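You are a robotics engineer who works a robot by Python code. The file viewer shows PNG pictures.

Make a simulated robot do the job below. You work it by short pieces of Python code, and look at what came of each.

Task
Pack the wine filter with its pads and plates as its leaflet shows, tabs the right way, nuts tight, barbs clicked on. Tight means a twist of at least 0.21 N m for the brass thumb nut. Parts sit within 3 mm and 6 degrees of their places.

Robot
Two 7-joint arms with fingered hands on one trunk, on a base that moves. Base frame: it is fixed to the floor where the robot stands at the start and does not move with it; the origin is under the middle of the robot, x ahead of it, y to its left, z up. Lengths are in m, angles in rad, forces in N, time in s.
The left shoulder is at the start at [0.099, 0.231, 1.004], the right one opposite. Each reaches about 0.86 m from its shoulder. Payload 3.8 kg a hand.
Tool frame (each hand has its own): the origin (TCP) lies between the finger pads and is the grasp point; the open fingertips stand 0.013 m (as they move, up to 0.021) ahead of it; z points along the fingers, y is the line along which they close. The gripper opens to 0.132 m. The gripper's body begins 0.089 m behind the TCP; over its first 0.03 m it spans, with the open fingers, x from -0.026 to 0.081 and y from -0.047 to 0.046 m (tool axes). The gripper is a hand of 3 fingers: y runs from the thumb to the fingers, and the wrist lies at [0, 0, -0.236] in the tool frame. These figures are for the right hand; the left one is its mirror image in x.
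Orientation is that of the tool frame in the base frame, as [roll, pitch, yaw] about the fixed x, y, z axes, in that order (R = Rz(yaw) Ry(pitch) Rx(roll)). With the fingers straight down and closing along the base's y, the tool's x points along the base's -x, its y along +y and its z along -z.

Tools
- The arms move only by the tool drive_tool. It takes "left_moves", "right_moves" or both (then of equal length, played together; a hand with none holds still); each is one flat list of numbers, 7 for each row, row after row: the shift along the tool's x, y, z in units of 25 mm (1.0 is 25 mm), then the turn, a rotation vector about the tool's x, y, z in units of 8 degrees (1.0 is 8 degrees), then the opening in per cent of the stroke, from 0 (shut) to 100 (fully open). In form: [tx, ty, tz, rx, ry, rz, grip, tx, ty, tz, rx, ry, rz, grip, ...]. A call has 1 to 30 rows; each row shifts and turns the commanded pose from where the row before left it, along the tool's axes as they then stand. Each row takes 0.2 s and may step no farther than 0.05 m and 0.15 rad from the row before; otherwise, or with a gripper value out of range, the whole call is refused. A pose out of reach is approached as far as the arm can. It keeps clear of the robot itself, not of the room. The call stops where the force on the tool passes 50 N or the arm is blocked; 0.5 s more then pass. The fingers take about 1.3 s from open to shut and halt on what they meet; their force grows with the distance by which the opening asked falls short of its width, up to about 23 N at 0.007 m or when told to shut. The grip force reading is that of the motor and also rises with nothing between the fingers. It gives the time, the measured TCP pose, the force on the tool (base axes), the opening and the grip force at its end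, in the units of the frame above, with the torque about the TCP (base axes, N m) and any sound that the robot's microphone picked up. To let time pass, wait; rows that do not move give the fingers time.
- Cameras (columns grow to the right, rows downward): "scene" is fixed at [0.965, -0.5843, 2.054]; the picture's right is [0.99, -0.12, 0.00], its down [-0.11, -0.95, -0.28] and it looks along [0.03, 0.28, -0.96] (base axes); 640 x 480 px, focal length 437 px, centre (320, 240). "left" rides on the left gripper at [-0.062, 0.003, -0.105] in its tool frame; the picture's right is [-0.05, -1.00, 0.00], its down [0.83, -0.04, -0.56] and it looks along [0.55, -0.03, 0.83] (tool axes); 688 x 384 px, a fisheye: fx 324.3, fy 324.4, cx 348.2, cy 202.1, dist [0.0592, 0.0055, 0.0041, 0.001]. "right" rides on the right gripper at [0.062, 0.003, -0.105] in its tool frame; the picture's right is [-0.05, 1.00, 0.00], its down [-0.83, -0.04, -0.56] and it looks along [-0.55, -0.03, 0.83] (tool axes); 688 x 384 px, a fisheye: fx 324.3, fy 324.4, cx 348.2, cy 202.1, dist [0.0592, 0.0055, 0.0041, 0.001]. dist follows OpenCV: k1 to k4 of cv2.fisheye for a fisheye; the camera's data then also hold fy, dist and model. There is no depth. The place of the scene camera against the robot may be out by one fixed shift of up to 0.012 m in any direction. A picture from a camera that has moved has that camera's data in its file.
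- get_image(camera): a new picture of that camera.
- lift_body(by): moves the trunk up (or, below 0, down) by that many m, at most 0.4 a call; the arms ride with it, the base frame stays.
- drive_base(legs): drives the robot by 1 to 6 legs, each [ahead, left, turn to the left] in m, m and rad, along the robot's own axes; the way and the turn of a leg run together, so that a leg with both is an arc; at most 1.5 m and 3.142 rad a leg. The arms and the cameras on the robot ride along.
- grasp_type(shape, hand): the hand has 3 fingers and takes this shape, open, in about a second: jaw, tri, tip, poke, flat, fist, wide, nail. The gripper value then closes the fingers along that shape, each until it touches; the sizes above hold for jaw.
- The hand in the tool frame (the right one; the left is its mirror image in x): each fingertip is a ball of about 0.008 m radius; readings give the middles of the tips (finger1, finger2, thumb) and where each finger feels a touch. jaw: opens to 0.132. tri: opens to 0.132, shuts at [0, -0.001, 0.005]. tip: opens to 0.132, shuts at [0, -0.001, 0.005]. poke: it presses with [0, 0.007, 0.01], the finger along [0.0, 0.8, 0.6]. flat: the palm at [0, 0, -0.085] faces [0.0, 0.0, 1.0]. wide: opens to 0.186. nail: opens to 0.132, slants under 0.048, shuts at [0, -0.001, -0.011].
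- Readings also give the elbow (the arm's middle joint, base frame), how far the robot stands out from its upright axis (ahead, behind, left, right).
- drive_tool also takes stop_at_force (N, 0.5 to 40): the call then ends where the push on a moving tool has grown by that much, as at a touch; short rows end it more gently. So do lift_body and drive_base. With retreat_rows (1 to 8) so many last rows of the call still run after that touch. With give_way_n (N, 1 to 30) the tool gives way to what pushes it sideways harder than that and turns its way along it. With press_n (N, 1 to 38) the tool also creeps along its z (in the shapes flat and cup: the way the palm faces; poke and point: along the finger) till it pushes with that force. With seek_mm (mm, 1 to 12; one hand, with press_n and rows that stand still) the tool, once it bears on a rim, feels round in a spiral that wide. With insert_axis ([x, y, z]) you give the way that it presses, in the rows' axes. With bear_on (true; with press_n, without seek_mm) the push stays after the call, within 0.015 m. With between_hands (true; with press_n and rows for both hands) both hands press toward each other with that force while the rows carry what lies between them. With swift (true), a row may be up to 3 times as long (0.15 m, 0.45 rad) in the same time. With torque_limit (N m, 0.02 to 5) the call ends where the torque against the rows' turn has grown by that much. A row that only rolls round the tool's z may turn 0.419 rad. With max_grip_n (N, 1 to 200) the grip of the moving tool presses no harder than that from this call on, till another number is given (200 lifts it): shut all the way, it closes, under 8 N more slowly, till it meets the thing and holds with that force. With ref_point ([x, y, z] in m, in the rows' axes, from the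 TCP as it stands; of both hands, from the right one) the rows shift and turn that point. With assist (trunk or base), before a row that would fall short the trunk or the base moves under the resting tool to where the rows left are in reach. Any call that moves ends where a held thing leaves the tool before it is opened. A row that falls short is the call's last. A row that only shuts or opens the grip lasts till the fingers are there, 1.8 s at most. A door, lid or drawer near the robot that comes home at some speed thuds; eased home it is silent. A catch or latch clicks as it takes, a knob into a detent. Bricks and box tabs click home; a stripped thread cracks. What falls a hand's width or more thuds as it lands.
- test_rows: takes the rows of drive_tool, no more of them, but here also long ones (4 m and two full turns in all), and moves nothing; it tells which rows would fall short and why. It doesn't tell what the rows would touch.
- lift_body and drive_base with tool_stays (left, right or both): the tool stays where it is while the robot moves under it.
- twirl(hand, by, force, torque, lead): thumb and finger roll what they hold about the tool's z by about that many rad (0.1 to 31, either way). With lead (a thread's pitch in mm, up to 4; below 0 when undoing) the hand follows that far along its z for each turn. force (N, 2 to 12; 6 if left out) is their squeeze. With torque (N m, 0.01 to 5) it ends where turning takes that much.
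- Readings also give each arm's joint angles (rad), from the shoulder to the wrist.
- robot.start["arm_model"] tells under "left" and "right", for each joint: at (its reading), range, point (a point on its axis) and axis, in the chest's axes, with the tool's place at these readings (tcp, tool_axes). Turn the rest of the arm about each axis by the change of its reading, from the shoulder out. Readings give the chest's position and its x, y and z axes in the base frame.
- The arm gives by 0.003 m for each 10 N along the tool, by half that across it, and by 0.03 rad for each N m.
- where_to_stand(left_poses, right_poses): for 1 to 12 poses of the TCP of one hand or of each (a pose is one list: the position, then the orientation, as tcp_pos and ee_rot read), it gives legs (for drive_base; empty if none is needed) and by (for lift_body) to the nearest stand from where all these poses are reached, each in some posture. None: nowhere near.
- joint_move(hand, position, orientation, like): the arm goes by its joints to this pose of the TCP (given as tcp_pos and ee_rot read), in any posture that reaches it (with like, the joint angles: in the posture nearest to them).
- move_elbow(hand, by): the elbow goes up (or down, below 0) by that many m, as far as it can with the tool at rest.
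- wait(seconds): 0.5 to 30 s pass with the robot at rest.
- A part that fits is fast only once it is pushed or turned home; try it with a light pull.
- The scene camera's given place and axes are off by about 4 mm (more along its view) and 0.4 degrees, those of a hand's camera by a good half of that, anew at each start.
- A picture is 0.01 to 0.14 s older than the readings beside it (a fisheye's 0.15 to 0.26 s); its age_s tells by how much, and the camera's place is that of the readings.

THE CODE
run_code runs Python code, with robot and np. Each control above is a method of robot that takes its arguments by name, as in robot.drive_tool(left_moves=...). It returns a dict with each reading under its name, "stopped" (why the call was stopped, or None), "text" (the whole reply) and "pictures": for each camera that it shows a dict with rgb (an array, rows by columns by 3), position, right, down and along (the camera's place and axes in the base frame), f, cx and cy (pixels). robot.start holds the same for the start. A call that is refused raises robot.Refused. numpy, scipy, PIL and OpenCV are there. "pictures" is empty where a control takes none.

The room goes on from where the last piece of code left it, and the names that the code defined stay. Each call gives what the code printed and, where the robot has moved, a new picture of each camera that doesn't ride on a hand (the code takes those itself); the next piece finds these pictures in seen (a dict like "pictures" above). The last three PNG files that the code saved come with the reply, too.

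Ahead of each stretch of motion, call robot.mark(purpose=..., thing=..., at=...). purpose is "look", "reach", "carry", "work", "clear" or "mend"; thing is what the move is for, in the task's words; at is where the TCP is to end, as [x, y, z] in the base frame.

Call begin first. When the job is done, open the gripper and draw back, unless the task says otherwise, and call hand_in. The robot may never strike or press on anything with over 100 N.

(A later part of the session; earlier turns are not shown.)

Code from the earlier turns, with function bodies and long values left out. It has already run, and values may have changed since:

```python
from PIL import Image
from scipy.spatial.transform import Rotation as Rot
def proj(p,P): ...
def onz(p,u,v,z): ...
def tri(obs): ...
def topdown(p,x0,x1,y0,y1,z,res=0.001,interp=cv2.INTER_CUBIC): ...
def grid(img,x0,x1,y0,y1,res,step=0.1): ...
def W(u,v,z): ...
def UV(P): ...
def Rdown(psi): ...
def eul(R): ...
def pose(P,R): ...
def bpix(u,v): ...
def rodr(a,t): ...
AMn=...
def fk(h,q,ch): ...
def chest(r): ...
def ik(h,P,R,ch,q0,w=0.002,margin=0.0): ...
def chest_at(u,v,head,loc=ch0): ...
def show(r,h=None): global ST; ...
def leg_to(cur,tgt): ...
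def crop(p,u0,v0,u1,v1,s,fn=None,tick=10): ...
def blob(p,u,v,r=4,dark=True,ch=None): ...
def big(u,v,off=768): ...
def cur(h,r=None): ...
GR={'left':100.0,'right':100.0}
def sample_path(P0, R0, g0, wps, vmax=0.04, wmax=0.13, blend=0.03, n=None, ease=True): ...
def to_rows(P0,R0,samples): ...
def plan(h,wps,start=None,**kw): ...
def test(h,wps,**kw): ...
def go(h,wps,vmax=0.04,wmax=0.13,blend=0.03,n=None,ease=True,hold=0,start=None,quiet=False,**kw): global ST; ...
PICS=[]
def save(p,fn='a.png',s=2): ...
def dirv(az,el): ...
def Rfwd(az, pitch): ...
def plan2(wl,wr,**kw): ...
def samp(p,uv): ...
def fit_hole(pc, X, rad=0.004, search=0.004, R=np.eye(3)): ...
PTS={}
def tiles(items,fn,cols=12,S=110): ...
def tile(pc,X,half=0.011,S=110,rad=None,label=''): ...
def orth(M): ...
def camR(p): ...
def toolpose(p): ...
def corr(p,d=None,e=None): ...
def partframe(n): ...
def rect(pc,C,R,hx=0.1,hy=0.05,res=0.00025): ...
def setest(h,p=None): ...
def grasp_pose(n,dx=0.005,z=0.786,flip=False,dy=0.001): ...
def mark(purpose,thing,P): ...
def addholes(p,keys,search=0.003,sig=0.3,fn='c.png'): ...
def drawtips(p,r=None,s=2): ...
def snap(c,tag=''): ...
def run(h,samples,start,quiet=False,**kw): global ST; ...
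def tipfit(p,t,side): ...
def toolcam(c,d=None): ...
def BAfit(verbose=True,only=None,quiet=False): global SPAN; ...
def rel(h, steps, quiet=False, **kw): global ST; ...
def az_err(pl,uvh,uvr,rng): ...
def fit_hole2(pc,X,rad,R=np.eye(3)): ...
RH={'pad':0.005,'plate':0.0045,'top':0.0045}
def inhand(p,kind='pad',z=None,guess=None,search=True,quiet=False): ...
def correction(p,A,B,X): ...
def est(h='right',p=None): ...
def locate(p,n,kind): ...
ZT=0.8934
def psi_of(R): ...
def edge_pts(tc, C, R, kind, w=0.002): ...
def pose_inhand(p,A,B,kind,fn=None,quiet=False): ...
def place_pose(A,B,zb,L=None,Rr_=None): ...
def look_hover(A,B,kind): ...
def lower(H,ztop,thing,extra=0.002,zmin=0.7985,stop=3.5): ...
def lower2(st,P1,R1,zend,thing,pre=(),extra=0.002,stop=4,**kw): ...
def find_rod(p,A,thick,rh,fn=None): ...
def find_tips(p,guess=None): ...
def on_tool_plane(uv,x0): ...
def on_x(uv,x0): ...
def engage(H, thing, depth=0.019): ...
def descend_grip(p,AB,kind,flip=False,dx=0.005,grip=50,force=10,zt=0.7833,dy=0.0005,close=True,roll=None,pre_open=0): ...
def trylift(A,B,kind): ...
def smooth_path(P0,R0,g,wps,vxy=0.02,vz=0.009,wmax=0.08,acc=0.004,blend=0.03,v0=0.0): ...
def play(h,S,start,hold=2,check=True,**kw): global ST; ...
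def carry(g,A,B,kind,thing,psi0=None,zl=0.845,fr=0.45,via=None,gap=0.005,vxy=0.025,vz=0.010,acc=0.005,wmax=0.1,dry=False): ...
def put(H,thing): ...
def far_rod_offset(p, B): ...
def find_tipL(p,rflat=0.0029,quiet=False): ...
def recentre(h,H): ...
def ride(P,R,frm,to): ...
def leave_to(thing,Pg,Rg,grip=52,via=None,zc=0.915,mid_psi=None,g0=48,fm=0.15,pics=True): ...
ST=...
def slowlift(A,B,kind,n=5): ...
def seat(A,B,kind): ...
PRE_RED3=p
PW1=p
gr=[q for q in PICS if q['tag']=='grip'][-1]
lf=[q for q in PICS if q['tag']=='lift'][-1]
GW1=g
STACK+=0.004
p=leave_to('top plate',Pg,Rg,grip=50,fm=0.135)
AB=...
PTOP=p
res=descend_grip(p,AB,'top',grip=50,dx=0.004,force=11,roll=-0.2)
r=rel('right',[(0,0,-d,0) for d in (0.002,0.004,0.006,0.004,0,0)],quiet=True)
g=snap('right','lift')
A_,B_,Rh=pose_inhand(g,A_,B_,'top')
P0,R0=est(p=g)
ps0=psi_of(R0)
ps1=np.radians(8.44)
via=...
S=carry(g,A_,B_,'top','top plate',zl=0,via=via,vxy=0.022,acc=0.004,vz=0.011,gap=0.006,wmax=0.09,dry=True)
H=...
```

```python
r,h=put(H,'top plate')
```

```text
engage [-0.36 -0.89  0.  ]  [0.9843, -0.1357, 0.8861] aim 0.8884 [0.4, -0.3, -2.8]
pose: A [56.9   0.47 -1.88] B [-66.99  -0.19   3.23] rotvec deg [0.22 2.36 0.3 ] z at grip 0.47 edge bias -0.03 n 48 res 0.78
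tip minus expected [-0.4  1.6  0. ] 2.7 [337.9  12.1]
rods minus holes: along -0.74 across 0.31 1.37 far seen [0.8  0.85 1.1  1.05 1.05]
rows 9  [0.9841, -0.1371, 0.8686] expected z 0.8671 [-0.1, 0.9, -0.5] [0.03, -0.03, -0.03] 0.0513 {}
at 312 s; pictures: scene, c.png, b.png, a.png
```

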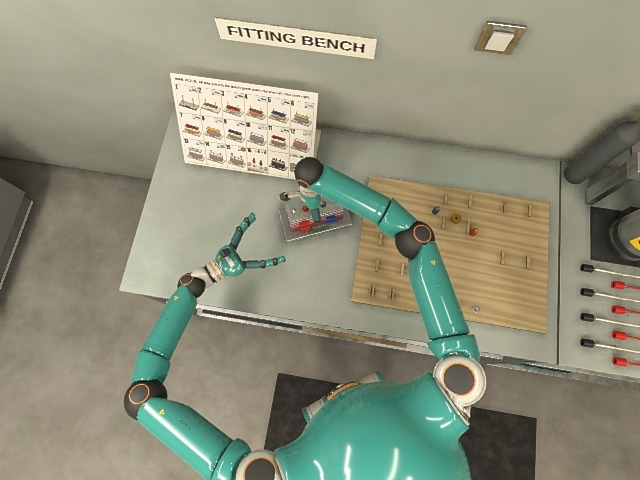

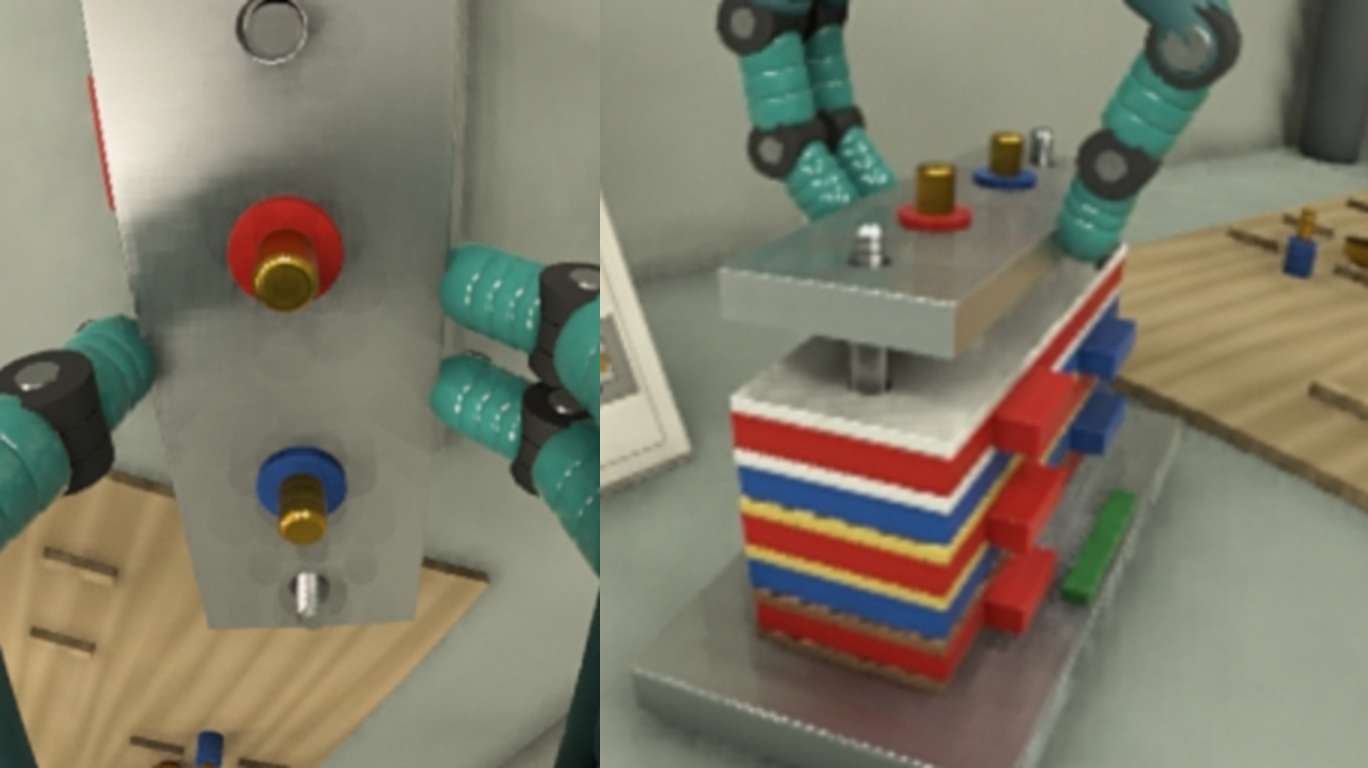

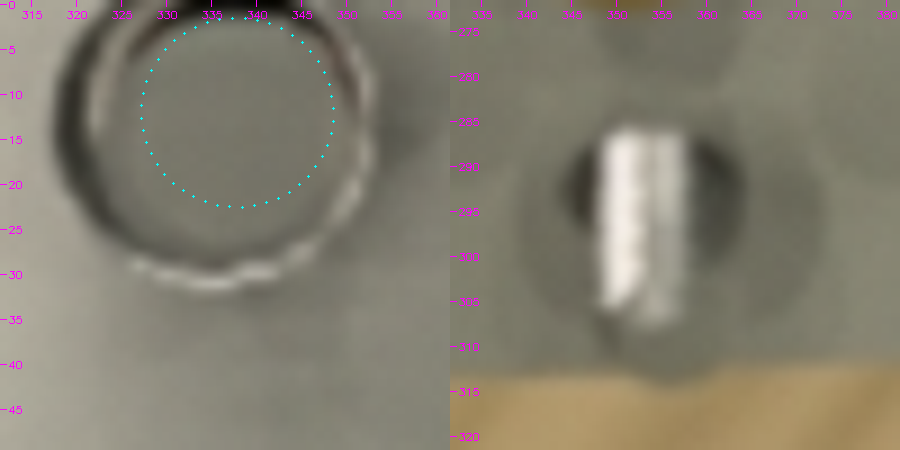

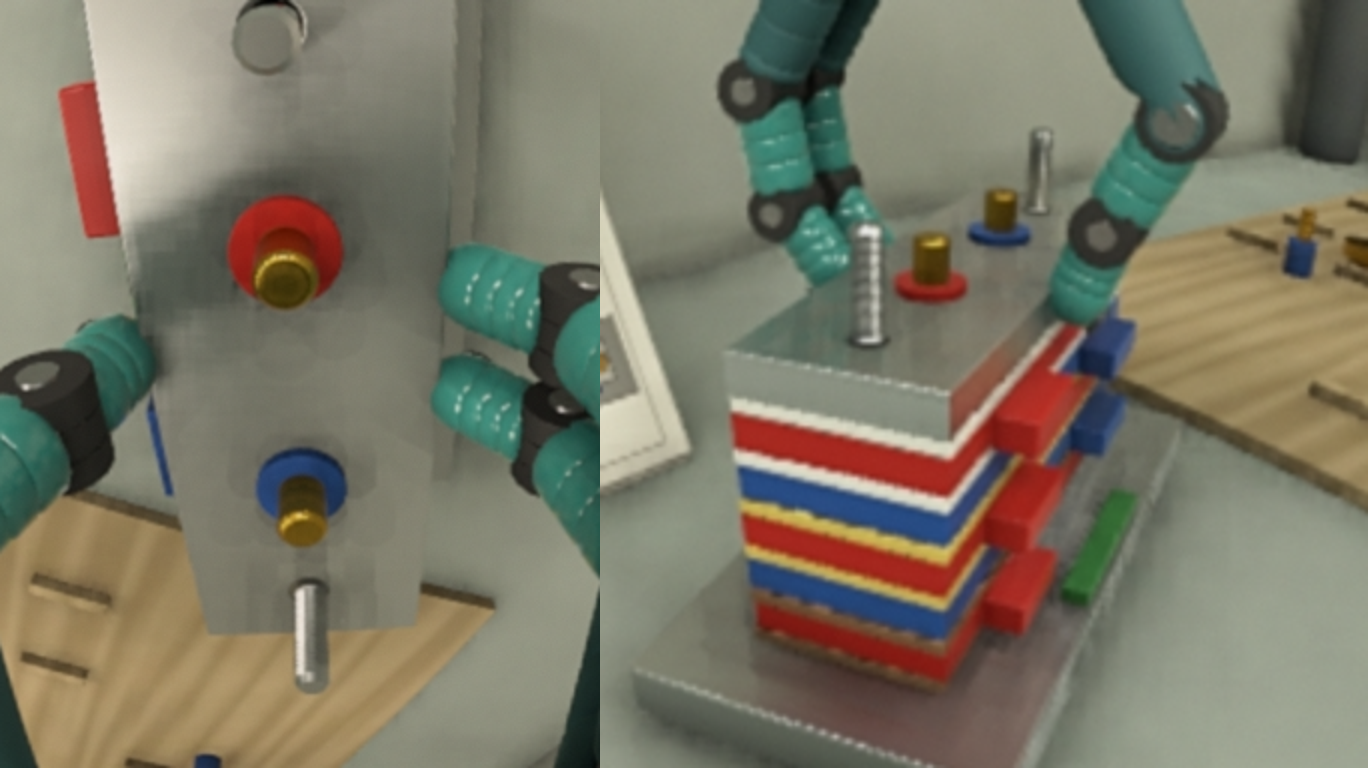

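```python
STACK+=0.012
HTOP=h
R3g=gr; R3l=lf; W2p=[q for q in PICS if q['tag']=='pre'][-4]
c1,c2,c3,c4,c5=corr(PRE_RED3),corr(R3g),corr(R3l),corr(PW1),corr(W2p)
print('w1',tri([(c1,*big(643,661,0)),(c2,*big(647,737,0)),(c3,*big(650,642,0))]), onz(c1,*big(643,661,0),0.772),onz(c3,*big(650,642,0),0.772))
print('w2',onz(c4,*big(15,516,0),0.772),onz(c5,*big(50,3,0),0.772))
print('nut2',onz(c1,*big(959,530,0),0.786),onz(c3,*big(952,511,0),0.786))
cg=corr(GW1); ct=corr(PTOP)
print('blue barb top',tri([(c4,*big(367,53,0)),(cg,*big(256,140,0)),(ct,*big(84,428,0))]))
print('red barb top',tri([(c2,*big(124,614,0)),(c1,*big(181,527,0))]))
a=crop(PRE_RED3,300,315,345,345,14,tick=5); b=crop(R3g,300,353,345,383,14,tick=5); c=crop(R3l,302,306,347,336,14,tick=5); d=crop(PW1,0,243,45,273,14,tick=5)
Image.fromarray(np.vstack([np.hstack([a,b]),np.hstack([c,d])])).save('a.png')
print({k:v for k,v in ST.items() if k not in('pictures','text')})
```

```text
w1 (array([ 1.3091, -0.3234,  0.7669]), array([0.0026, 0.0006, 0.0021])) [ 1.3201 -0.3293  0.772 ] [ 1.3126 -0.3247  0.772 ]
w2 [ 1.4238 -0.4787  0.772 ] [ 1.4275 -0.481   0.772 ]
nut2 [ 1.3624 -0.455   0.786 ] [ 1.3563 -0.453   0.786 ]
blue barb top (array([ 1.3639, -0.1642,  0.8117]), array([0.0008, 0.0005, 0.0012]))
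red barb top (array([ 1.469 , -0.2582,  0.8156]), array([0., 0.]))
{'stopped': None, 'clock': 312.2, 'left_tcp_pos': [0.8431, -0.2222, 0.8888], 'left_ee_rot': [3.09, 1.484, -2.691], 'left_contact_force': [-0.3, -0.2, -0.3], 'left_moment': [-0.01, -0.02, 0.01], 'left_finger_gap': 0.1319, 'left_grasp_force': 0.1, 'left_shape': 'jaw', 'left_fingertips': [[-0.012, 0.074, 0.0046], [0.0121, 0.0732, 0.005], [-0.0006, -0.0751, 0.0037]], 'left_joint angles': [1.607, 1.033, -1.349, 1.395, 0.157, 0.675, 2.742], 'left_elbow': [0.5481, -0.6062, 1.0013], 'right_tcp_pos': [0.9841, -0.1371, 0.8686], 'right_ee_rot': [3.139, 0.006, -2.996], 'right_contact_force': [-0.1, 0.9, -0.5], 'right_moment': [0.03, -0.03, -0.03], 'right_finger_gap': 0.0513, 'right_grasp_force': 10.3, 'right_shape': 'jaw', 'right_fingertips': [[0.0115, 0.0332, 0.0052], [-0.0123, 0.0331, 0.0055], [0.0003, -0.0358, 0.0041]], 'right_touch': [[0.0122, 0.0285, 0.0051], [-0.012, 0.0277, 0.0061], [0.0002, -0.028, 0.0043]], 'right_joint angles': [1.913, 0.714, -1.031, 0.983, 1.401, -1.742, 0.846], 'right_elbow': [1.2144, -0.3271, 1.0615], "right joints allow a turn about the tool's z of": [2.094, -3.84], 'trunk travel left (down, up)': [-0.363, 0.118], 'robot x, y, heading': [1.0619, -0.8066, 1.897], 'stands out': [0.727, 0.28, 0.489, 0.377], 'chest position': [1.0441, -0.7648, 1.0601], 'chest axes': [[-0.2824, 0.8368, -0.4691], [-0.9475, -0.3197, 0.0], [-0.15, 0.4445, 0.8832]]}
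at 312 s; pictures: a.png
```

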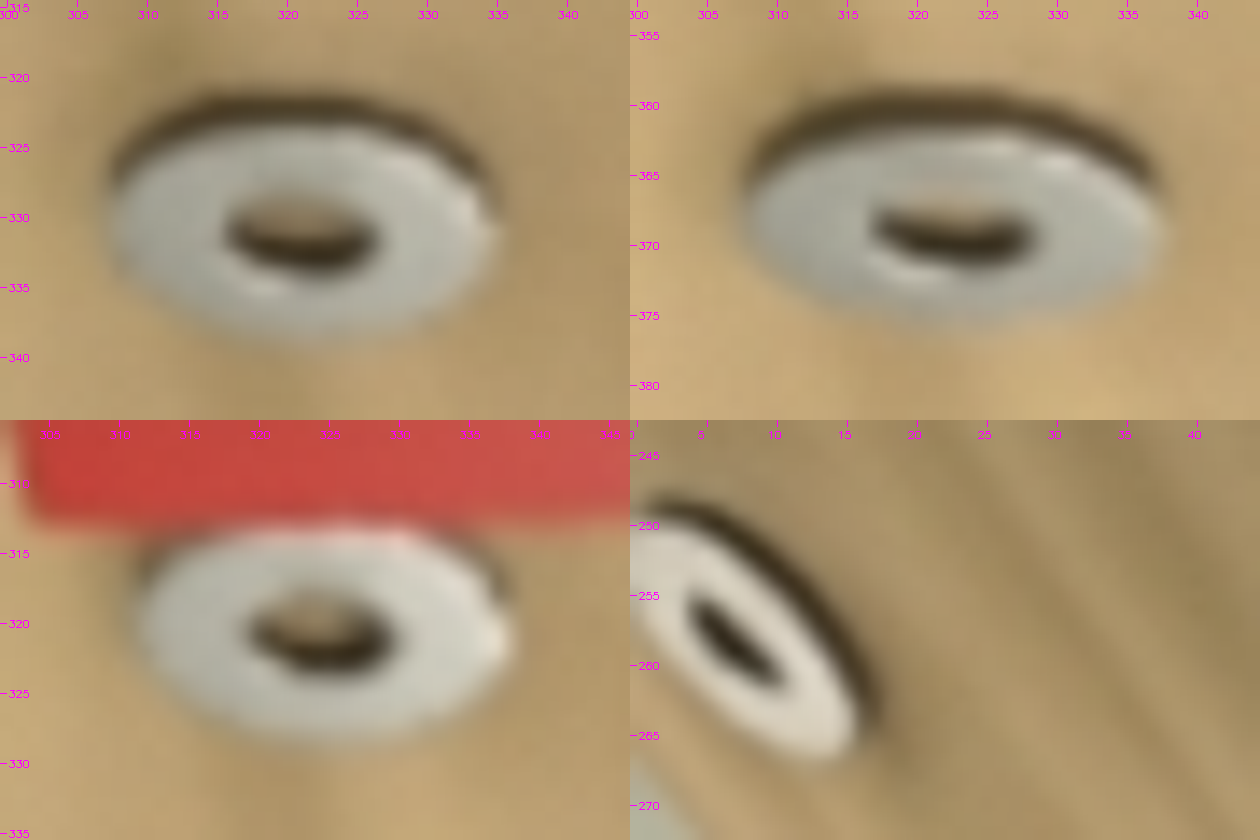

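```python
PTS['w1']=np.array([1.3185,-0.329,0.772]); PTS['w2']=np.array([1.4255,-0.480,0.772]); PTS['nut2']=np.array([1.362,-0.456,0.786])
PTS['bb']=np.array([1.3639,-0.1642,0.8117]); PTS['rb']=np.array([1.4676,-0.248,0.811])
P0,R0=est()
for n in ('w1','w2','nut2'):
    for ps in (-16,8,40):
        for z in (0.765,0.82):
            P=np.r_[PTS[n][:2],z]
            t=robot.test_rows(right_moves=to_rows(P0,R0,[(P0+[0,0,0.05],R0,50),(P+[0,0,0.06],Rdown(np.radians(ps)),50),(P,Rdown(np.radians(ps)),50)]))['text']
            print(n,ps,z,t[:230].replace('\n',' '))
poses=[list(map(float,np.r_[PTS[n][:2],z,eul(Rdown(np.radians(8.4)))])) for n,z in (('w1',0.765),('w2',0.765),('nut2',0.78),('nut1',0.78),('rb',0.785),('bb',0.785),('tipL',0.865),('tipR',0.865),('tipL',0.93))]
print(robot.where_to_stand(right_poses=poses)['text'])
```

```text
w1 -16 0.765 every row is in reach right fingertips at the last pose, as now bent (base frame): [[1.317, -0.291, 0.758], [1.34, -0.298, 0.758], [1.31, -0.36, 0.759]]
w1 -16 0.82 every row is in reach right fingertips at the last pose, as now bent (base frame): [[1.317, -0.291, 0.813], [1.34, -0.298, 0.813], [1.31, -0.36, 0.814]]
w1 8 0.765 every row is in reach right fingertips at the last pose, as now bent (base frame): [[1.303, -0.295, 0.758], [1.326, -0.292, 0.758], [1.324, -0.361, 0.759]]
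w1 8 0.82 every row is in reach right fingertips at the last pose, as now bent (base frame): [[1.303, -0.295, 0.813], [1.326, -0.292, 0.813], [1.324, -0.361, 0.814]]
w1 40 0.765 every row is in reach right fingertips at the last pose, as now bent (base frame): [[1.289, -0.309, 0.758], [1.307, -0.293, 0.758], [1.342, -0.353, 0.759]]
w1 40 0.82 every row is in reach right fingertips at the last pose, as now bent (base frame): [[1.289, -0.309, 0.813], [1.307, -0.293, 0.813], [1.342, -0.353, 0.814]]
w2 -16 0.765 right hand would fall short: row 2, 3 (row 2: joint 2, 4 at its end (1 is at the shoulder); short by 0.071 m and 0.052 rad; another posture of the arm reaches the last pose; with assist the robot looks for a place from which the r
w2 -16 0.82 right hand would fall short: row 2, 3 (row 2: joint 2, 4 at its end (1 is at the shoulder); short by 0.058 m and 0.052 rad; another posture of the arm reaches the last pose; with assist the robot looks for a place from which the r
w2 8 0.765 right hand would fall short: row 2, 3 (row 2: joint 2, 4 at its end (1 is at the shoulder); short by 0.071 m and 0.0 rad; another posture of the arm reaches the last pose; with assist the robot looks for a place from which the row
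w2 8 0.82 right hand would fall short: row 2, 3 (row 2: joint 2, 4 at its end (1 is at the shoulder); short by 0.058 m and 0.0 rad; another posture of the arm reaches the last pose; with assist the robot looks for a place from which the row
w2 40 0.765 right hand would fall short: row 2, 3 (row 2: joint 2, 4 at its end (1 is at the shoulder); short by 0.071 m and 0.07 rad; another posture of the arm reaches the last pose; with assist the robot looks for a place from which the ro
w2 40 0.82 right hand would fall short: row 2, 3 (row 2: joint 2, 4 at its end (1 is at the shoulder); short by 0.058 m and 0.07 rad; another posture of the arm reaches the last pose; with assist the robot looks for a place from which the ro
nut2 -16 0.765 right hand would fall short: row 2, 3 (row 2: joint 2, 4 at its end (1 is at the shoulder); short by 0.055 m and 0.035 rad; another posture of the arm reaches the last pose; with assist the robot looks for a place from which the r
nut2 -16 0.82 right hand would fall short: row 2, 3 (row 2: joint 2, 4 at its end (1 is at the shoulder); short by 0.048 m and 0.035 rad; another posture of the arm reaches the last pose; with assist the robot looks for a place from which the r
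nut2 8 0.765 right hand would fall short: row 2, 3 (row 2: joint 2, 4 at its end (1 is at the shoulder); short by 0.055 m and 0.0 rad; another posture of the arm reaches the last pose; with assist the robot looks for a place from which the row
nut2 8 0.82 right hand would fall short: row 2, 3 (row 2: joint 2, 4 at its end (1 is at the shoulder); short by 0.048 m and 0.0 rad; another posture of the arm reaches the last pose; with assist the robot looks for a place from which the row
nut2 40 0.765 right hand would fall short: row 2, 3 (row 2: joint 2, 4 at its end (1 is at the shoulder); short by 0.055 m and 0.07 rad; another posture of the arm reaches the last pose; with assist the robot looks for a place from which the ro
nut2 40 0.82 right hand would fall short: row 2, 3 (row 2: joint 2, 4 at its end (1 is at the shoulder); short by 0.048 m and 0.052 rad; another posture of the arm reaches the last pose; with assist the robot looks for a place from which the r
legs: None
by: None
at 312 s; pictures: scene
```

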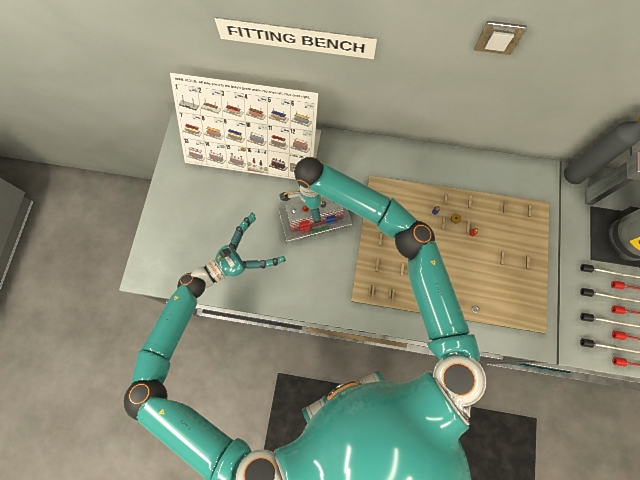

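```python
print(AMn['right']['rng'])
A_st=[0.8937,-0.778,1.641]
ch=chest(ST) if 'chest' in globals() else None
B_st=ST['robot x, y, heading']
def chest_for(st):
    Rz=Rot.from_euler('z',st[2]-B_st[2]).as_matrix(); return Rz@(ch[0]-np.r_[B_st[:2],0])+np.r_[st[:2],0],Rz@ch[1]
q0=np.array(ST['right_joint angles'])
e=PTS['tipR']-PTS['tipL']; e/=np.linalg.norm(e); Cc=(PTS['tipL']+PTS['tipR'])/2
PTS['portL']=Cc-0.026*e; PTS['portR']=Cc+0.026*e
for st in (A_st,):
    cA=chest_for(st); print(UV(np.r_[st[:2],0]))
    for n,z in (('w1',0.765),('w2',0.765),('w2',0.83),('nut2',0.78),('nut1',0.78),('rb',0.785),('bb',0.785),('tipL',0.86),('tipL',0.93),('tipR',0.86),('tipR',0.93),('portL',0.93)):
        q,err=ik('right',np.r_[PTS[n][:2],z],Rdown(np.radians(8.4)),cA,np.array([1.5,1.4,-1.1,1.4,1.6,-1.4,0.4]))
        rng=AMn['right']['rng']; print(n,z,np.round(q,2),round(err,4),round(np.min([q-rng[:,0],rng[:,1]-q]),2))
```

```text
[[-1.1519  2.9671]
 [-0.4014  2.5656]
 [-2.5656  2.5656]
 [ 0.0349  2.5133]
 [-2.8623  2.8623]
 [-2.0071  2.0071]
 [-3.002   3.002 ]]
[ 0.6096 -0.325 ]
w1 0.765 [ 1.33  1.86 -1.21  1.93  1.69 -1.12  0.36] 0.0 0.58
w2 0.765 [ 1.43  2.32 -1.69  2.08  1.81 -0.82 -0.09] 0.0 0.25
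w2 0.83 [ 1.57  2.44 -1.61  2.1   1.88 -1.07 -0.13] 0.0 0.12
nut2 0.78 [ 1.41  2.27 -1.53  2.23  1.73 -0.91  0.19] 0.0 0.28
nut1 0.78 [ 1.43  1.5  -1.08  1.07  1.7  -1.41 -0.16] 0.0 0.6
rb 0.785 [ 1.32  1.67 -1.1   1.17  1.81 -1.33 -0.24] 0.0 0.67
bb 0.785 [ 1.53  1.39 -1.09  1.06  1.63 -1.46 -0.04] 0.0 0.55
tipL 0.86 [ 1.98  0.69 -1.19  1.12  1.54 -1.66  0.78] 0.0 0.35
tipL 0.93 [ 2.09  0.69 -1.17  1.06  1.59 -1.76  0.76] 0.0 0.24
tipR 0.86 [ 1.89  0.94 -1.16  1.19  1.55 -1.66  0.6 ] 0.0 0.35
tipR 0.93 [ 2.01  0.94 -1.14  1.13  1.59 -1.78  0.58] 0.0 0.23
portL 0.93 [ 2.07  0.77 -1.16  1.1   1.59 -1.77  0.72] 0.0 0.24
at 312 s; pictures: none, as the robot has not moved
```

```python
Rg=Rdown(np.radians(8.44)); Pg=np.r_[PTS['w1'][:2],0.815]
r=leave_to('washer',Pg,Rg,grip=60,pics=False,zc=0.92)
r=robot.grasp_type(shape='nail',hand='right'); ST=r; GR['right']=100
print(r['text'][:900])
p=snap('right','w1pre'); q=snap('left','L'); save(p,'a.png'); crop(q,220,30,460,290,4,'b.png',tick=0)
```

```text
15 rows None [1.3208, -0.3256, 0.811] 0.0776 0.0 None [1.26, 1.998, -1.021, 2.224, 1.724, -1.166, 0.805]
clock: 317.5
left_tcp_pos: [0.8431, -0.2221, 0.8888]
left_ee_rot: [3.09, 1.484, -2.691]
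left_contact_force: [-0.6, -0.1, -0.3]
left_moment: [-0.04, 0.0, 0.0]
left_finger_gap: 0.1319
left_grasp_force: 0.0
left_shape: jaw
left_fingertips: [[-0.012, 0.074, 0.0046], [0.0121, 0.0732, 0.005], [-0.0006, -0.0751, 0.0037]]
left_joint angles: [1.611, 1.037, -1.349, 1.4, 0.155, 0.674, 2.745]
left_elbow: [0.547, -0.6055, 1.0019]
right_tcp_pos: [1.3207, -0.3254, 0.8112]
right_ee_rot: [3.139, -0.002, -2.991]
right_contact_force: [0.4, -0.3, -0.4]
right_moment: [-0.01, 0.01, 0.03]
right_finger_gap: 0.1306
right_grasp_force: 0.1
right_shape: nail
right_fingertips: [[0.0119, 0.0733, 0.0058], [-0.0118, 0.0723, 0.0043], [0.0004, -0.0739, 0.0052]]
right_joint angles: [1.262, 1.997, -1.019, 2.224, 1.724, -1.168, 0.805]
right_elbow: [1.5282, -0.5079, 1.1562]
trunk travel left (down, up): [-0.363, 0.118]
robot
at 318 s; pictures: scene, a.png, b.png
```

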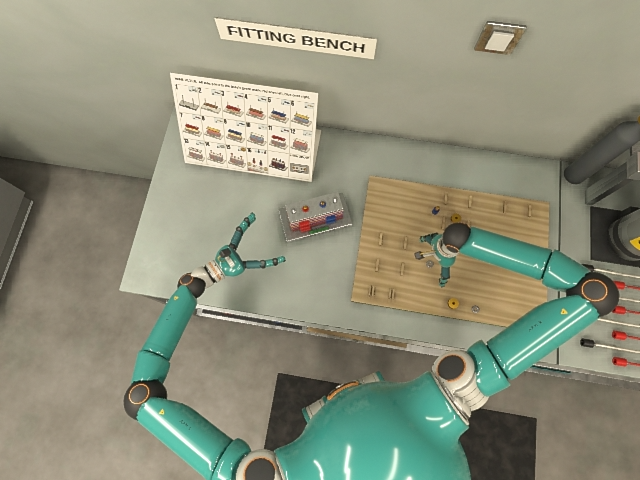

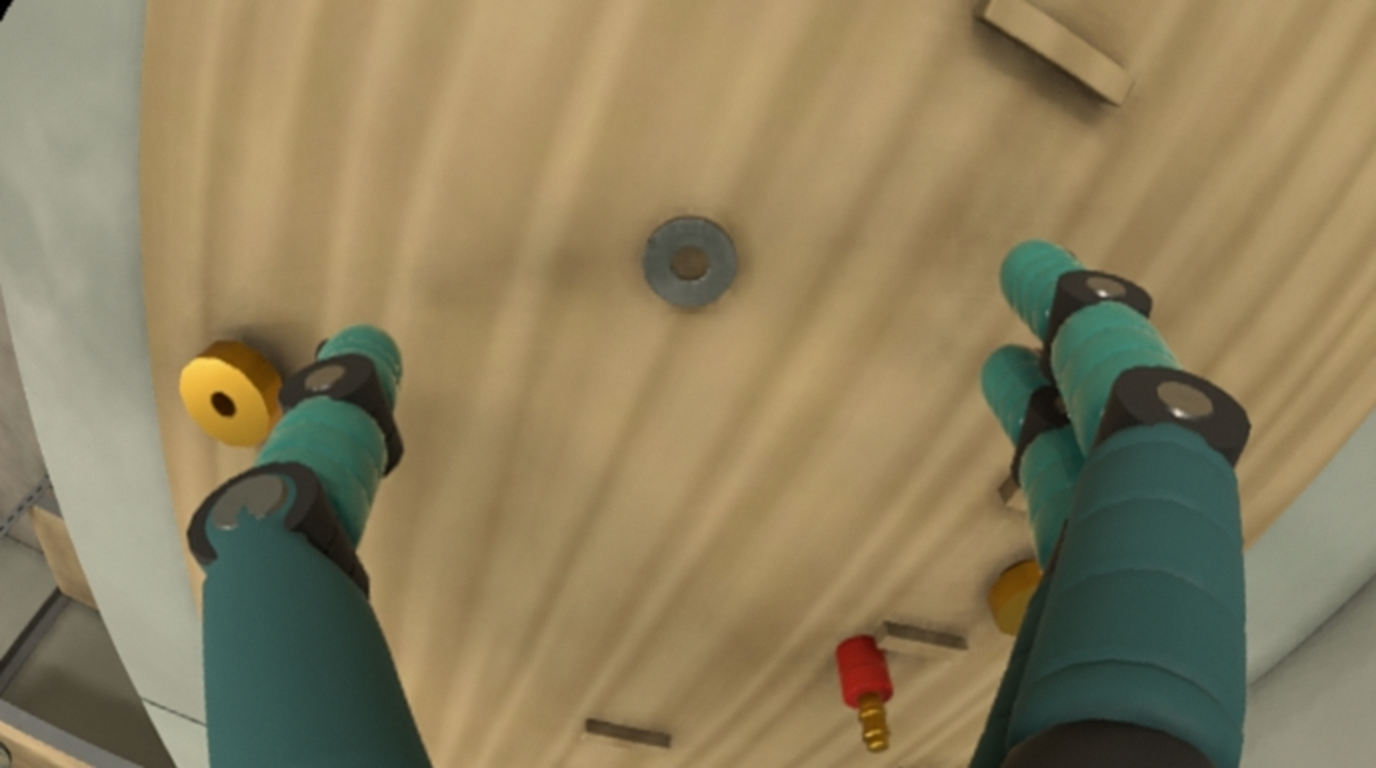

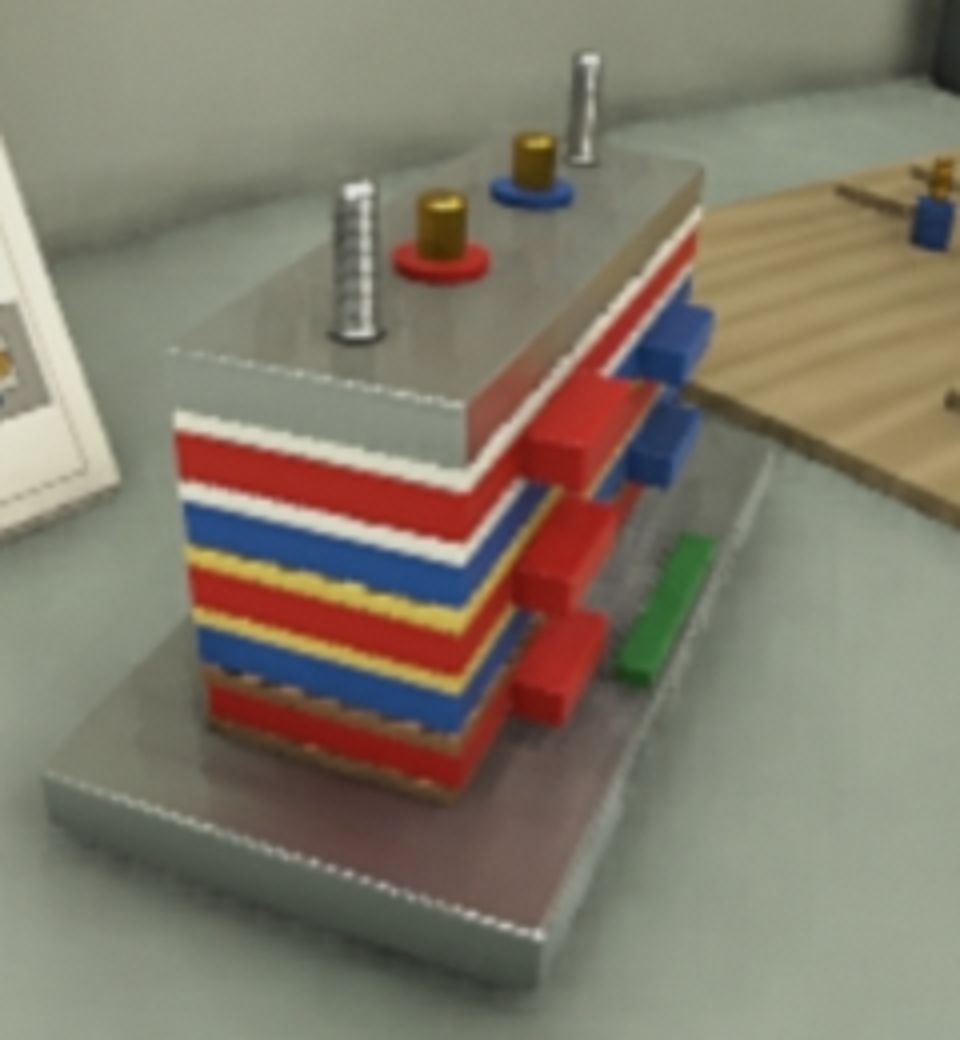

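```python
pc=corr(p); X0=onz(pc,*big(690,263,0),0.772)
fo=fit_hole2(pc,X0,0.0105); fi=fit_hole2(pc,X0,0.0043)
print(fo,fi)
Xw=(fo[0]+fi[0])/2; PTS['w1']=Xw; W1PRE=p
print('nut2',onz(pc,*big(223,403,0),0.786),'rb',tri([(pc,*big(877,744,0)),(corr(R3g),*big(124,614,0))]))
st=(pc['TP'],pc['TR']); P=np.r_[Xw[:2],0.792]
mark('reach','washer',np.r_[Xw[:2],0.77])
S=[(st[0]+(P-st[0])*f,Rg,g_) for f,g_ in ((0.1,85),(0.25,70),(0.45,55),(0.65,40),(0.85,28),(1,25),(1,25),(1,25))]
r=run('right',S,st,stop_at_force=3,quiet=True)
print(r['stopped'],r['right_tcp_pos'],r['right_finger_gap'],r['right_fingertips'])
p=snap('right','w1b'); save(p,'a.png')
```

```text
(array([ 1.3168, -0.3276,  0.772 ]), np.float64(0.011382707927690115), np.float64(0.11244772335224171), 48) (array([ 1.3171, -0.3277,  0.772 ]), np.float64(0.00452721629896026), np.float64(0.10475637578427838), 48)
nut2 [ 1.3589 -0.4542  0.786 ] rb (array([ 1.466 , -0.2487,  0.8115]), array([0.0001, 0.0001]))
None [1.3151, -0.3273, 0.7936] 0.0416 [[0.0117, 0.0241, -0.0108], [-0.0118, 0.0245, -0.011], [0.0003, -0.0301, -0.0089]]
at 320 s; pictures: scene, a.png
```

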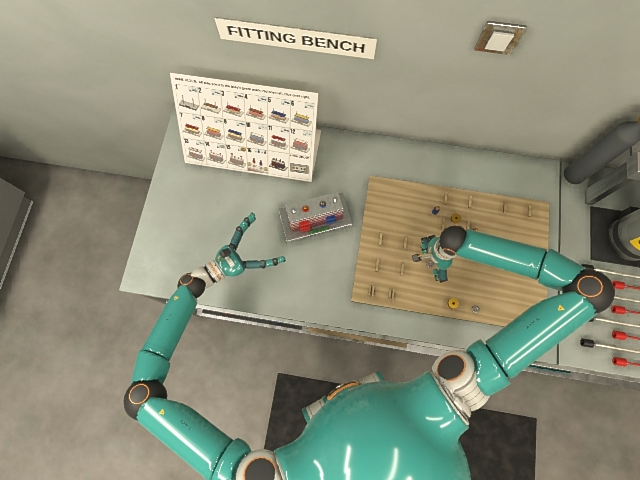

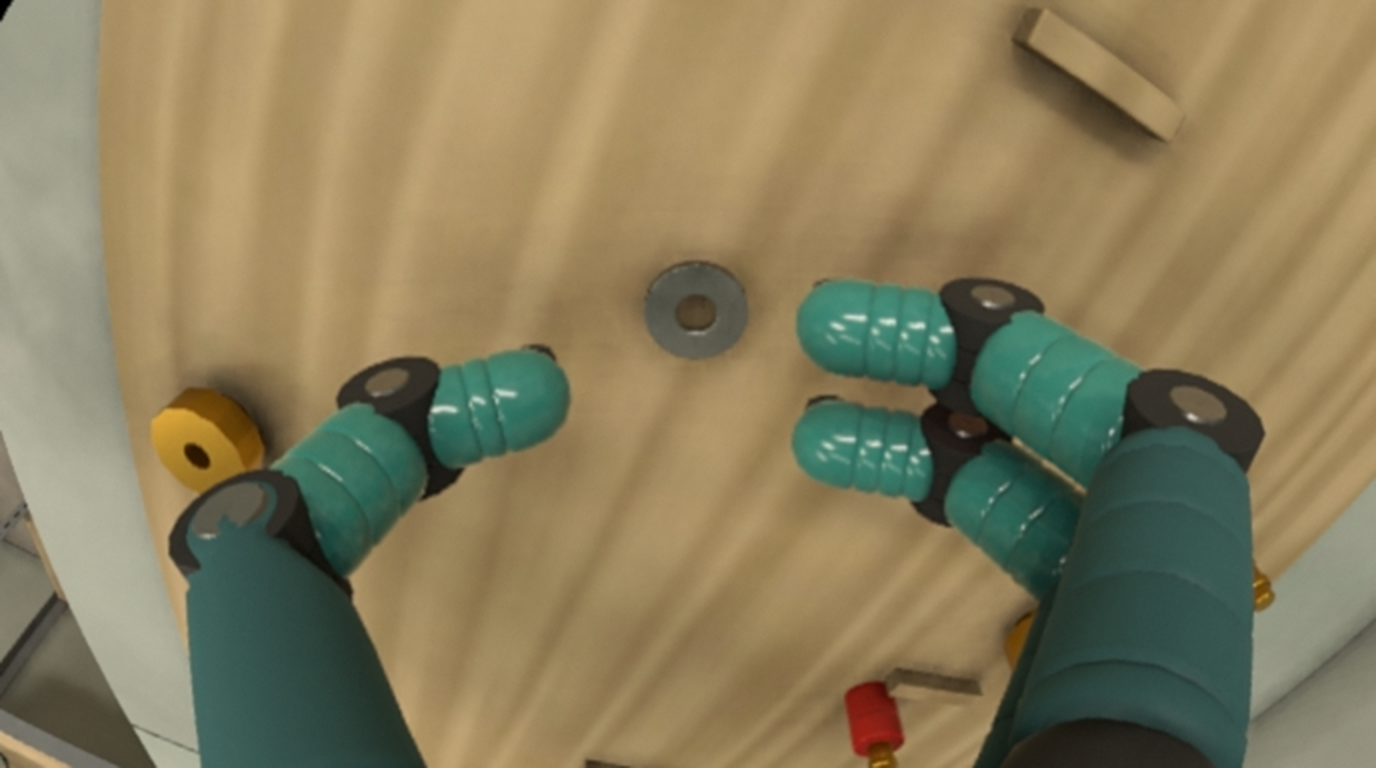

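```python
r=robot.get_image(camera='right'); print([k for k in r.keys()])
p=snap('right','w1b'); save(p,'a.png'); pc=corr(p)
fo=fit_hole2(pc,PTS['w1'],0.0113); fi=fit_hole2(pc,PTS['w1'],0.0045); print(fo,fi, pc['TP'])
print(r['text'][:600])
crop(p,200,110,500,280,4,'b.png')
```

```text
['stopped', 'text', 'taken', 'pictures']
(array([ 1.3159, -0.3278,  0.772 ]), np.float64(0.011501874766012818), np.float64(0.15349217700694195), 48) (array([ 1.3163, -0.3277,  0.772 ]), np.float64(0.004440989832341896), np.float64(0.07435752624263123), 48) [ 1.3154 -0.328   0.7935]
taken
at 320 s; pictures: a.png, b.png
```

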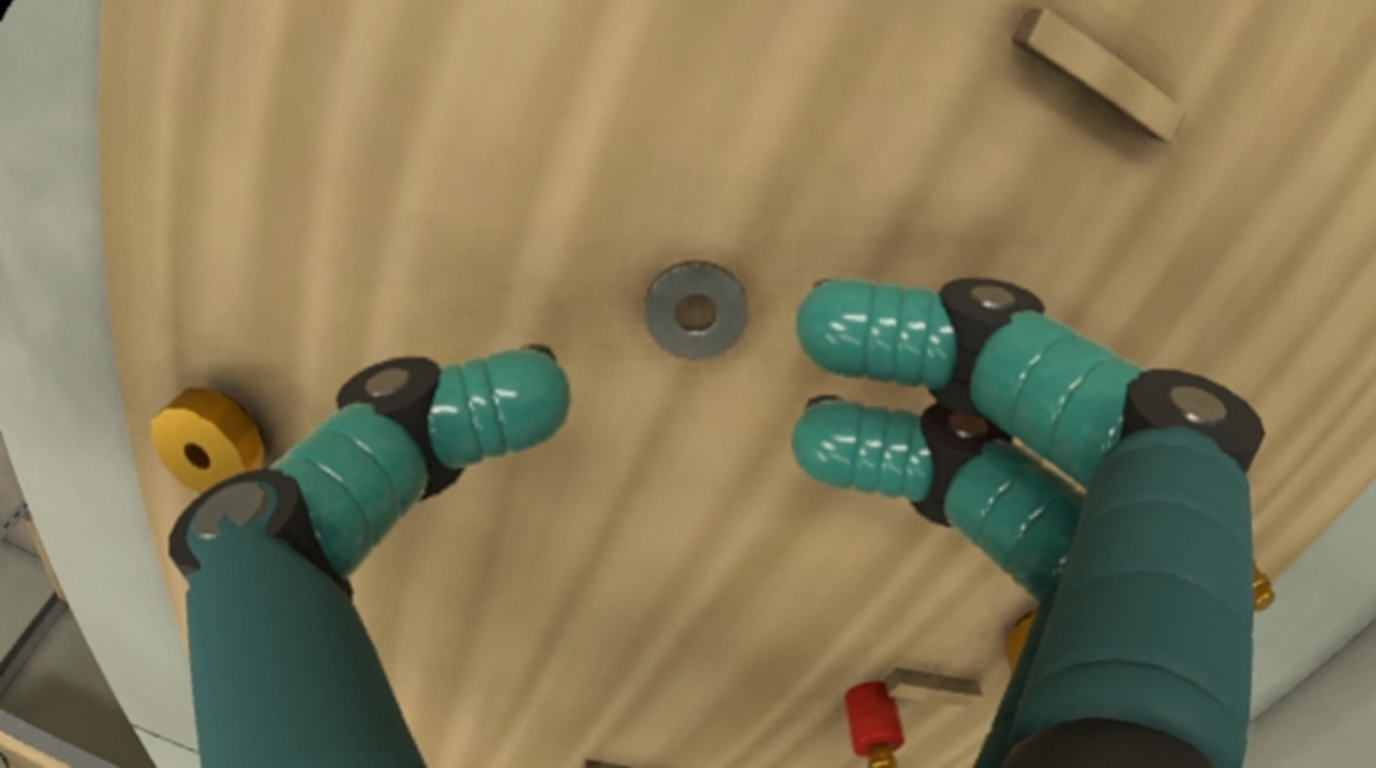

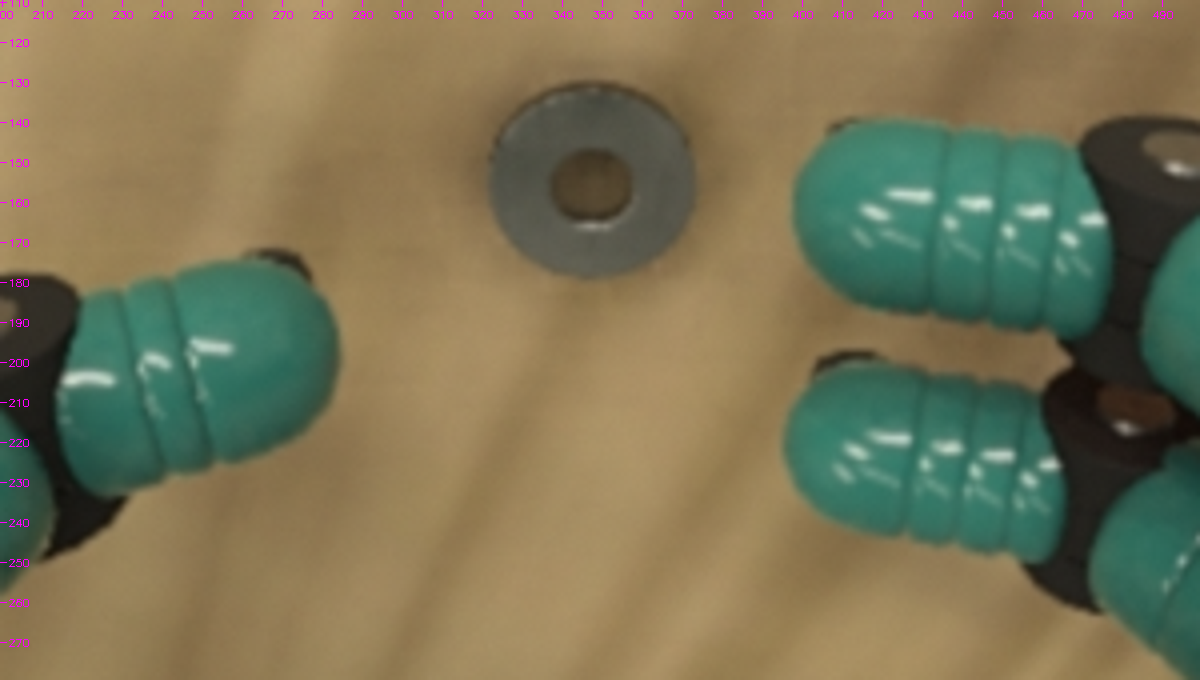

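```python
Xw=(fo[0]+fi[0])/2; st=(pc['TP'],pc['TR'])
P=Xw+Rg[:,1]*0.002; P[2]=0.7745
S=[(st[0]+(P-st[0])*f,Rg,22) for f in (0.25,0.5,0.75,1)]+[(P-[0,0,d],Rg,22) for d in (0.002,0.0035)]
r=run('right',S,st,stop_at_force=2.5,quiet=True)
print(r['stopped'],r['right_tcp_pos'],r['right_finger_gap'],r['right_fingertips'],r['right_contact_force'])
r=rel('right',[(0,0,0,22)]*4,press_n=3,quiet=True)
print(r['stopped'],r['right_tcp_pos'],r['right_finger_gap'],r['right_fingertips'],r.get('right_mean force'),r.get('right_touch'))
p=snap('right','w1c'); crop(p,200,110,500,280,4,'b.png')
print([k for k in r if k not in ST or 'press' in k], r['text'][-400:])
```

```text
None [1.317, -0.3259, 0.7716] 0.028 [[0.012, 0.0227, -0.0105], [-0.012, 0.0218, -0.0115], [0.0005, -0.0228, -0.0128]] [0.6, 0.5, -0.3]
None [1.3163, -0.3255, 0.7674] 0.028 [[0.012, 0.0227, -0.0105], [-0.012, 0.0218, -0.0115], [0.0005, -0.0228, -0.0128]] [-0.05, 0.02, -0.02] None
[] 1.058, 2.21, 1.599, -1.11, 0.871]
right_elbow: [1.5254, -0.4898, 1.1379]
right joints allow a turn about the tool's z of: [2.094, -3.84]
trunk travel left (down, up): [-0.363, 0.118]
robot x, y, heading: [1.0619, -0.8066, 1.897]
stands out: [0.705, 0.28, 0.49, 0.622]
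chest position: [1.0434, -0.7641, 1.0603]
chest axes: [[-0.282, 0.8358, -0.471], [-0.9475, -0.3197, 0.0], [-0.1506, 0.4463, 0.8821]]
at 322 s; pictures: scene, b.png
```

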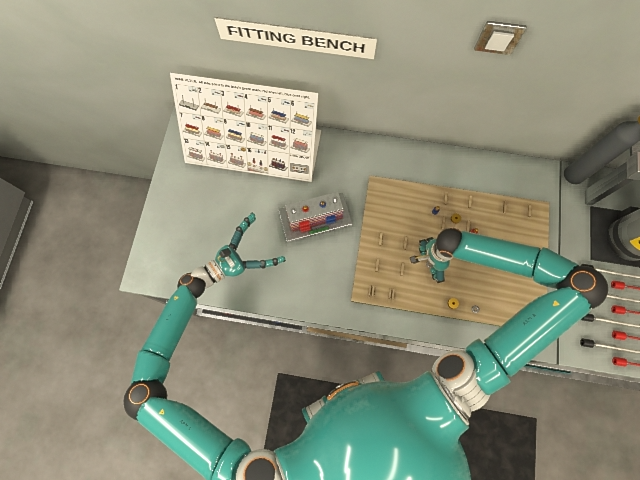

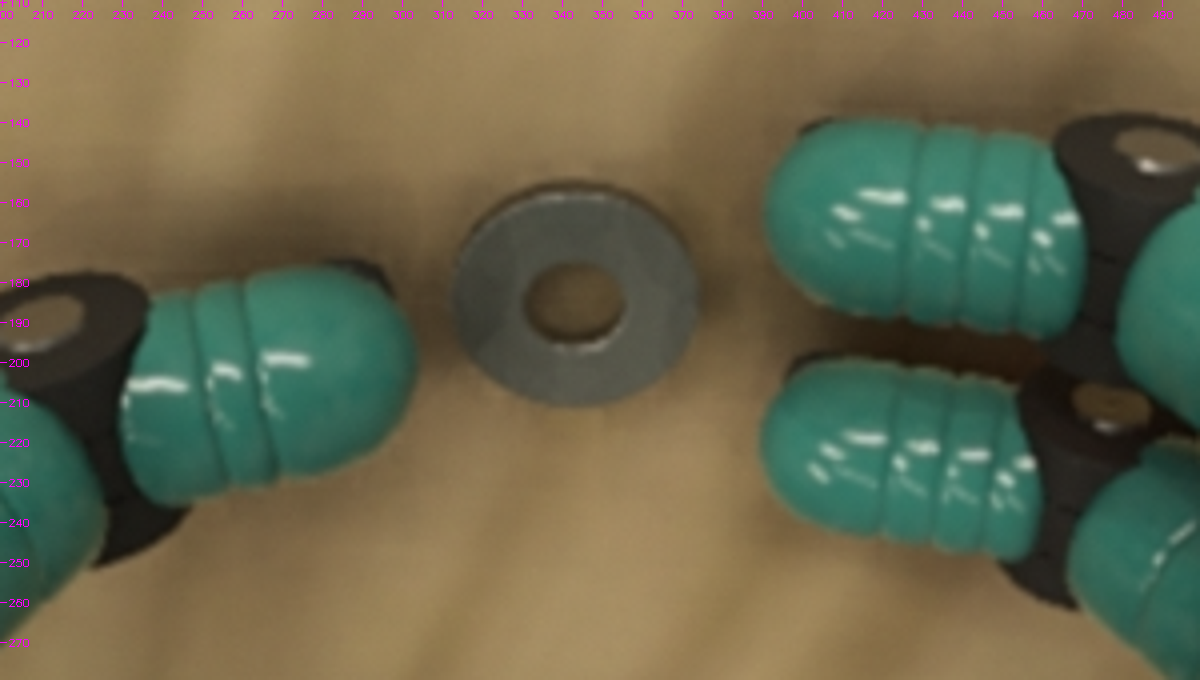

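```python
r=rel('right',[(0,0,0,22)]*4,press_n=3,quiet=True)
print(r['stopped'],r['right_tcp_pos'],r['right_finger_gap'],r['right_fingertips'],r.get('right_mean force'),r.get('right_touch'),r['right_contact_force'])
p=snap('right','w1c'); crop(p,200,110,500,280,4,'b.png')
tc=toolcam('right'); tc['rgb']=p['rgb']
zz=corr(p)['TP'][2]-0.772
fo=fit_hole2(tc,[0,-0.002,zz],0.0113); fi=fit_hole2(tc,[0,-0.002,zz],0.0045); print(fo,fi)
```

```text
None [1.3159, -0.3252, 0.766] 0.0286 [[0.012, 0.0227, -0.0105], [-0.012, 0.0218, -0.0115], [0.0005, -0.0228, -0.0128]] [0.31, 0.28, 2.17] [[0.0137, 0.0183, -0.0031], [-0.0089, 0.018, -0.0024], [-0.0004, -0.0229, -0.0029]] [-0.3, -0.5, 3.7]
(array([ 0.0002, -0.0015, -0.0058]), np.float64(0.011641975996863448), np.float64(0.1698392708884989), 48) (array([-0.0003, -0.0017, -0.0058]), np.float64(0.004459250703291615), np.float64(0.060144340774079784), 48)
at 323 s; pictures: scene, b.png
```

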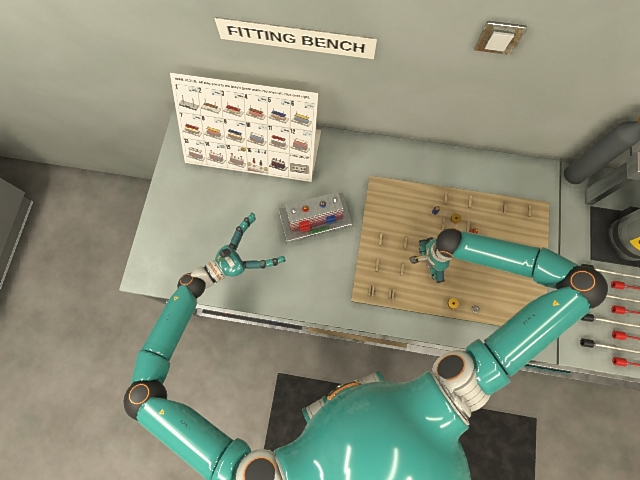

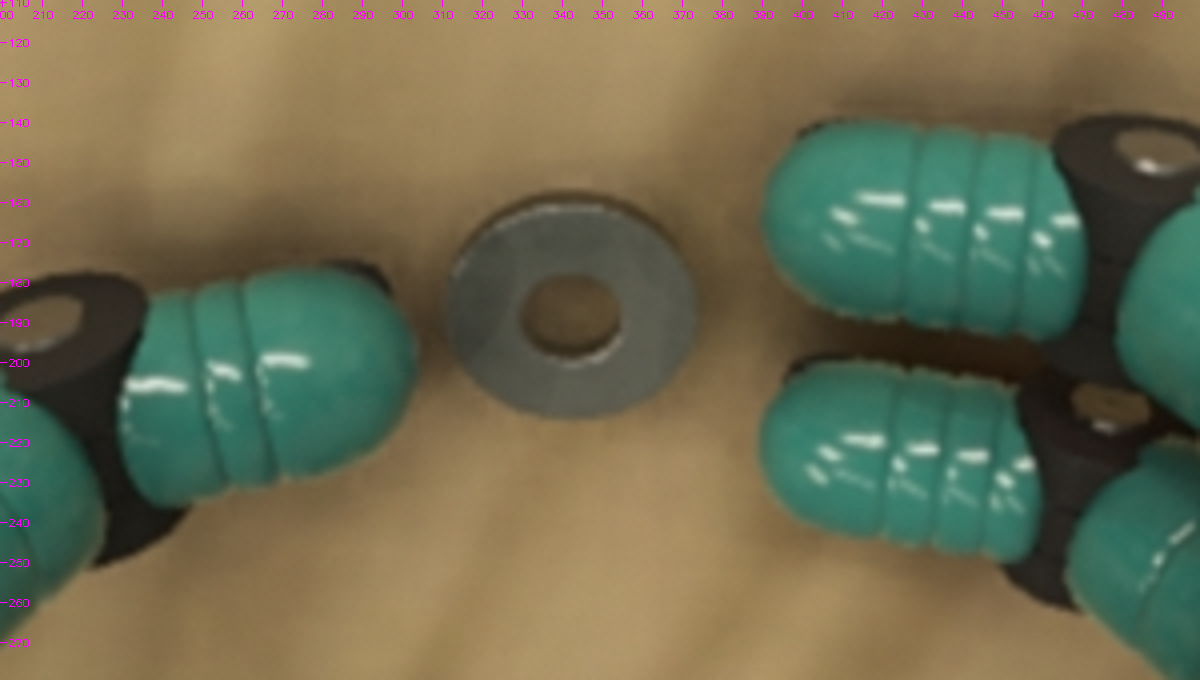

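```python
r=rel('right',[(0,0,0,0)]*3,press_n=3,max_grip_n=5,quiet=True)
def rep(r): print(r['stopped'],r['right_tcp_pos'],'gap',r['right_finger_gap'],'grip',r['right_grasp_force'],'tips',r['right_fingertips'],'mean',r.get('right_mean force'),'touch',r.get('right_touch'),'F',r['right_contact_force'],'M',r['right_moment'],{k:v for k,v in r.items() if k not in robot.start and not any(s in k for s in ('joints allow','touch','stopped','mean force'))})
rep(r)
p=snap('right','w1d'); crop(p,200,110,500,280,4,'b.png')
```

```text
None [1.3158, -0.325, 0.7661] gap 0.013 grip 5.5 tips [[0.0117, 0.0129, -0.0107], [-0.0122, 0.0129, -0.011], [-0.0007, -0.0167, -0.0121]] mean [0.16, 0.33, 2.8] touch [[0.0101, 0.0115, -0.003], [-0.0086, 0.0101, -0.0022], [0.0004, -0.0112, -0.0052]] F [0.7, 0.9, 2.9] M [0.04, -0.01, 0.01] {}
at 325 s; pictures: scene, b.png
```

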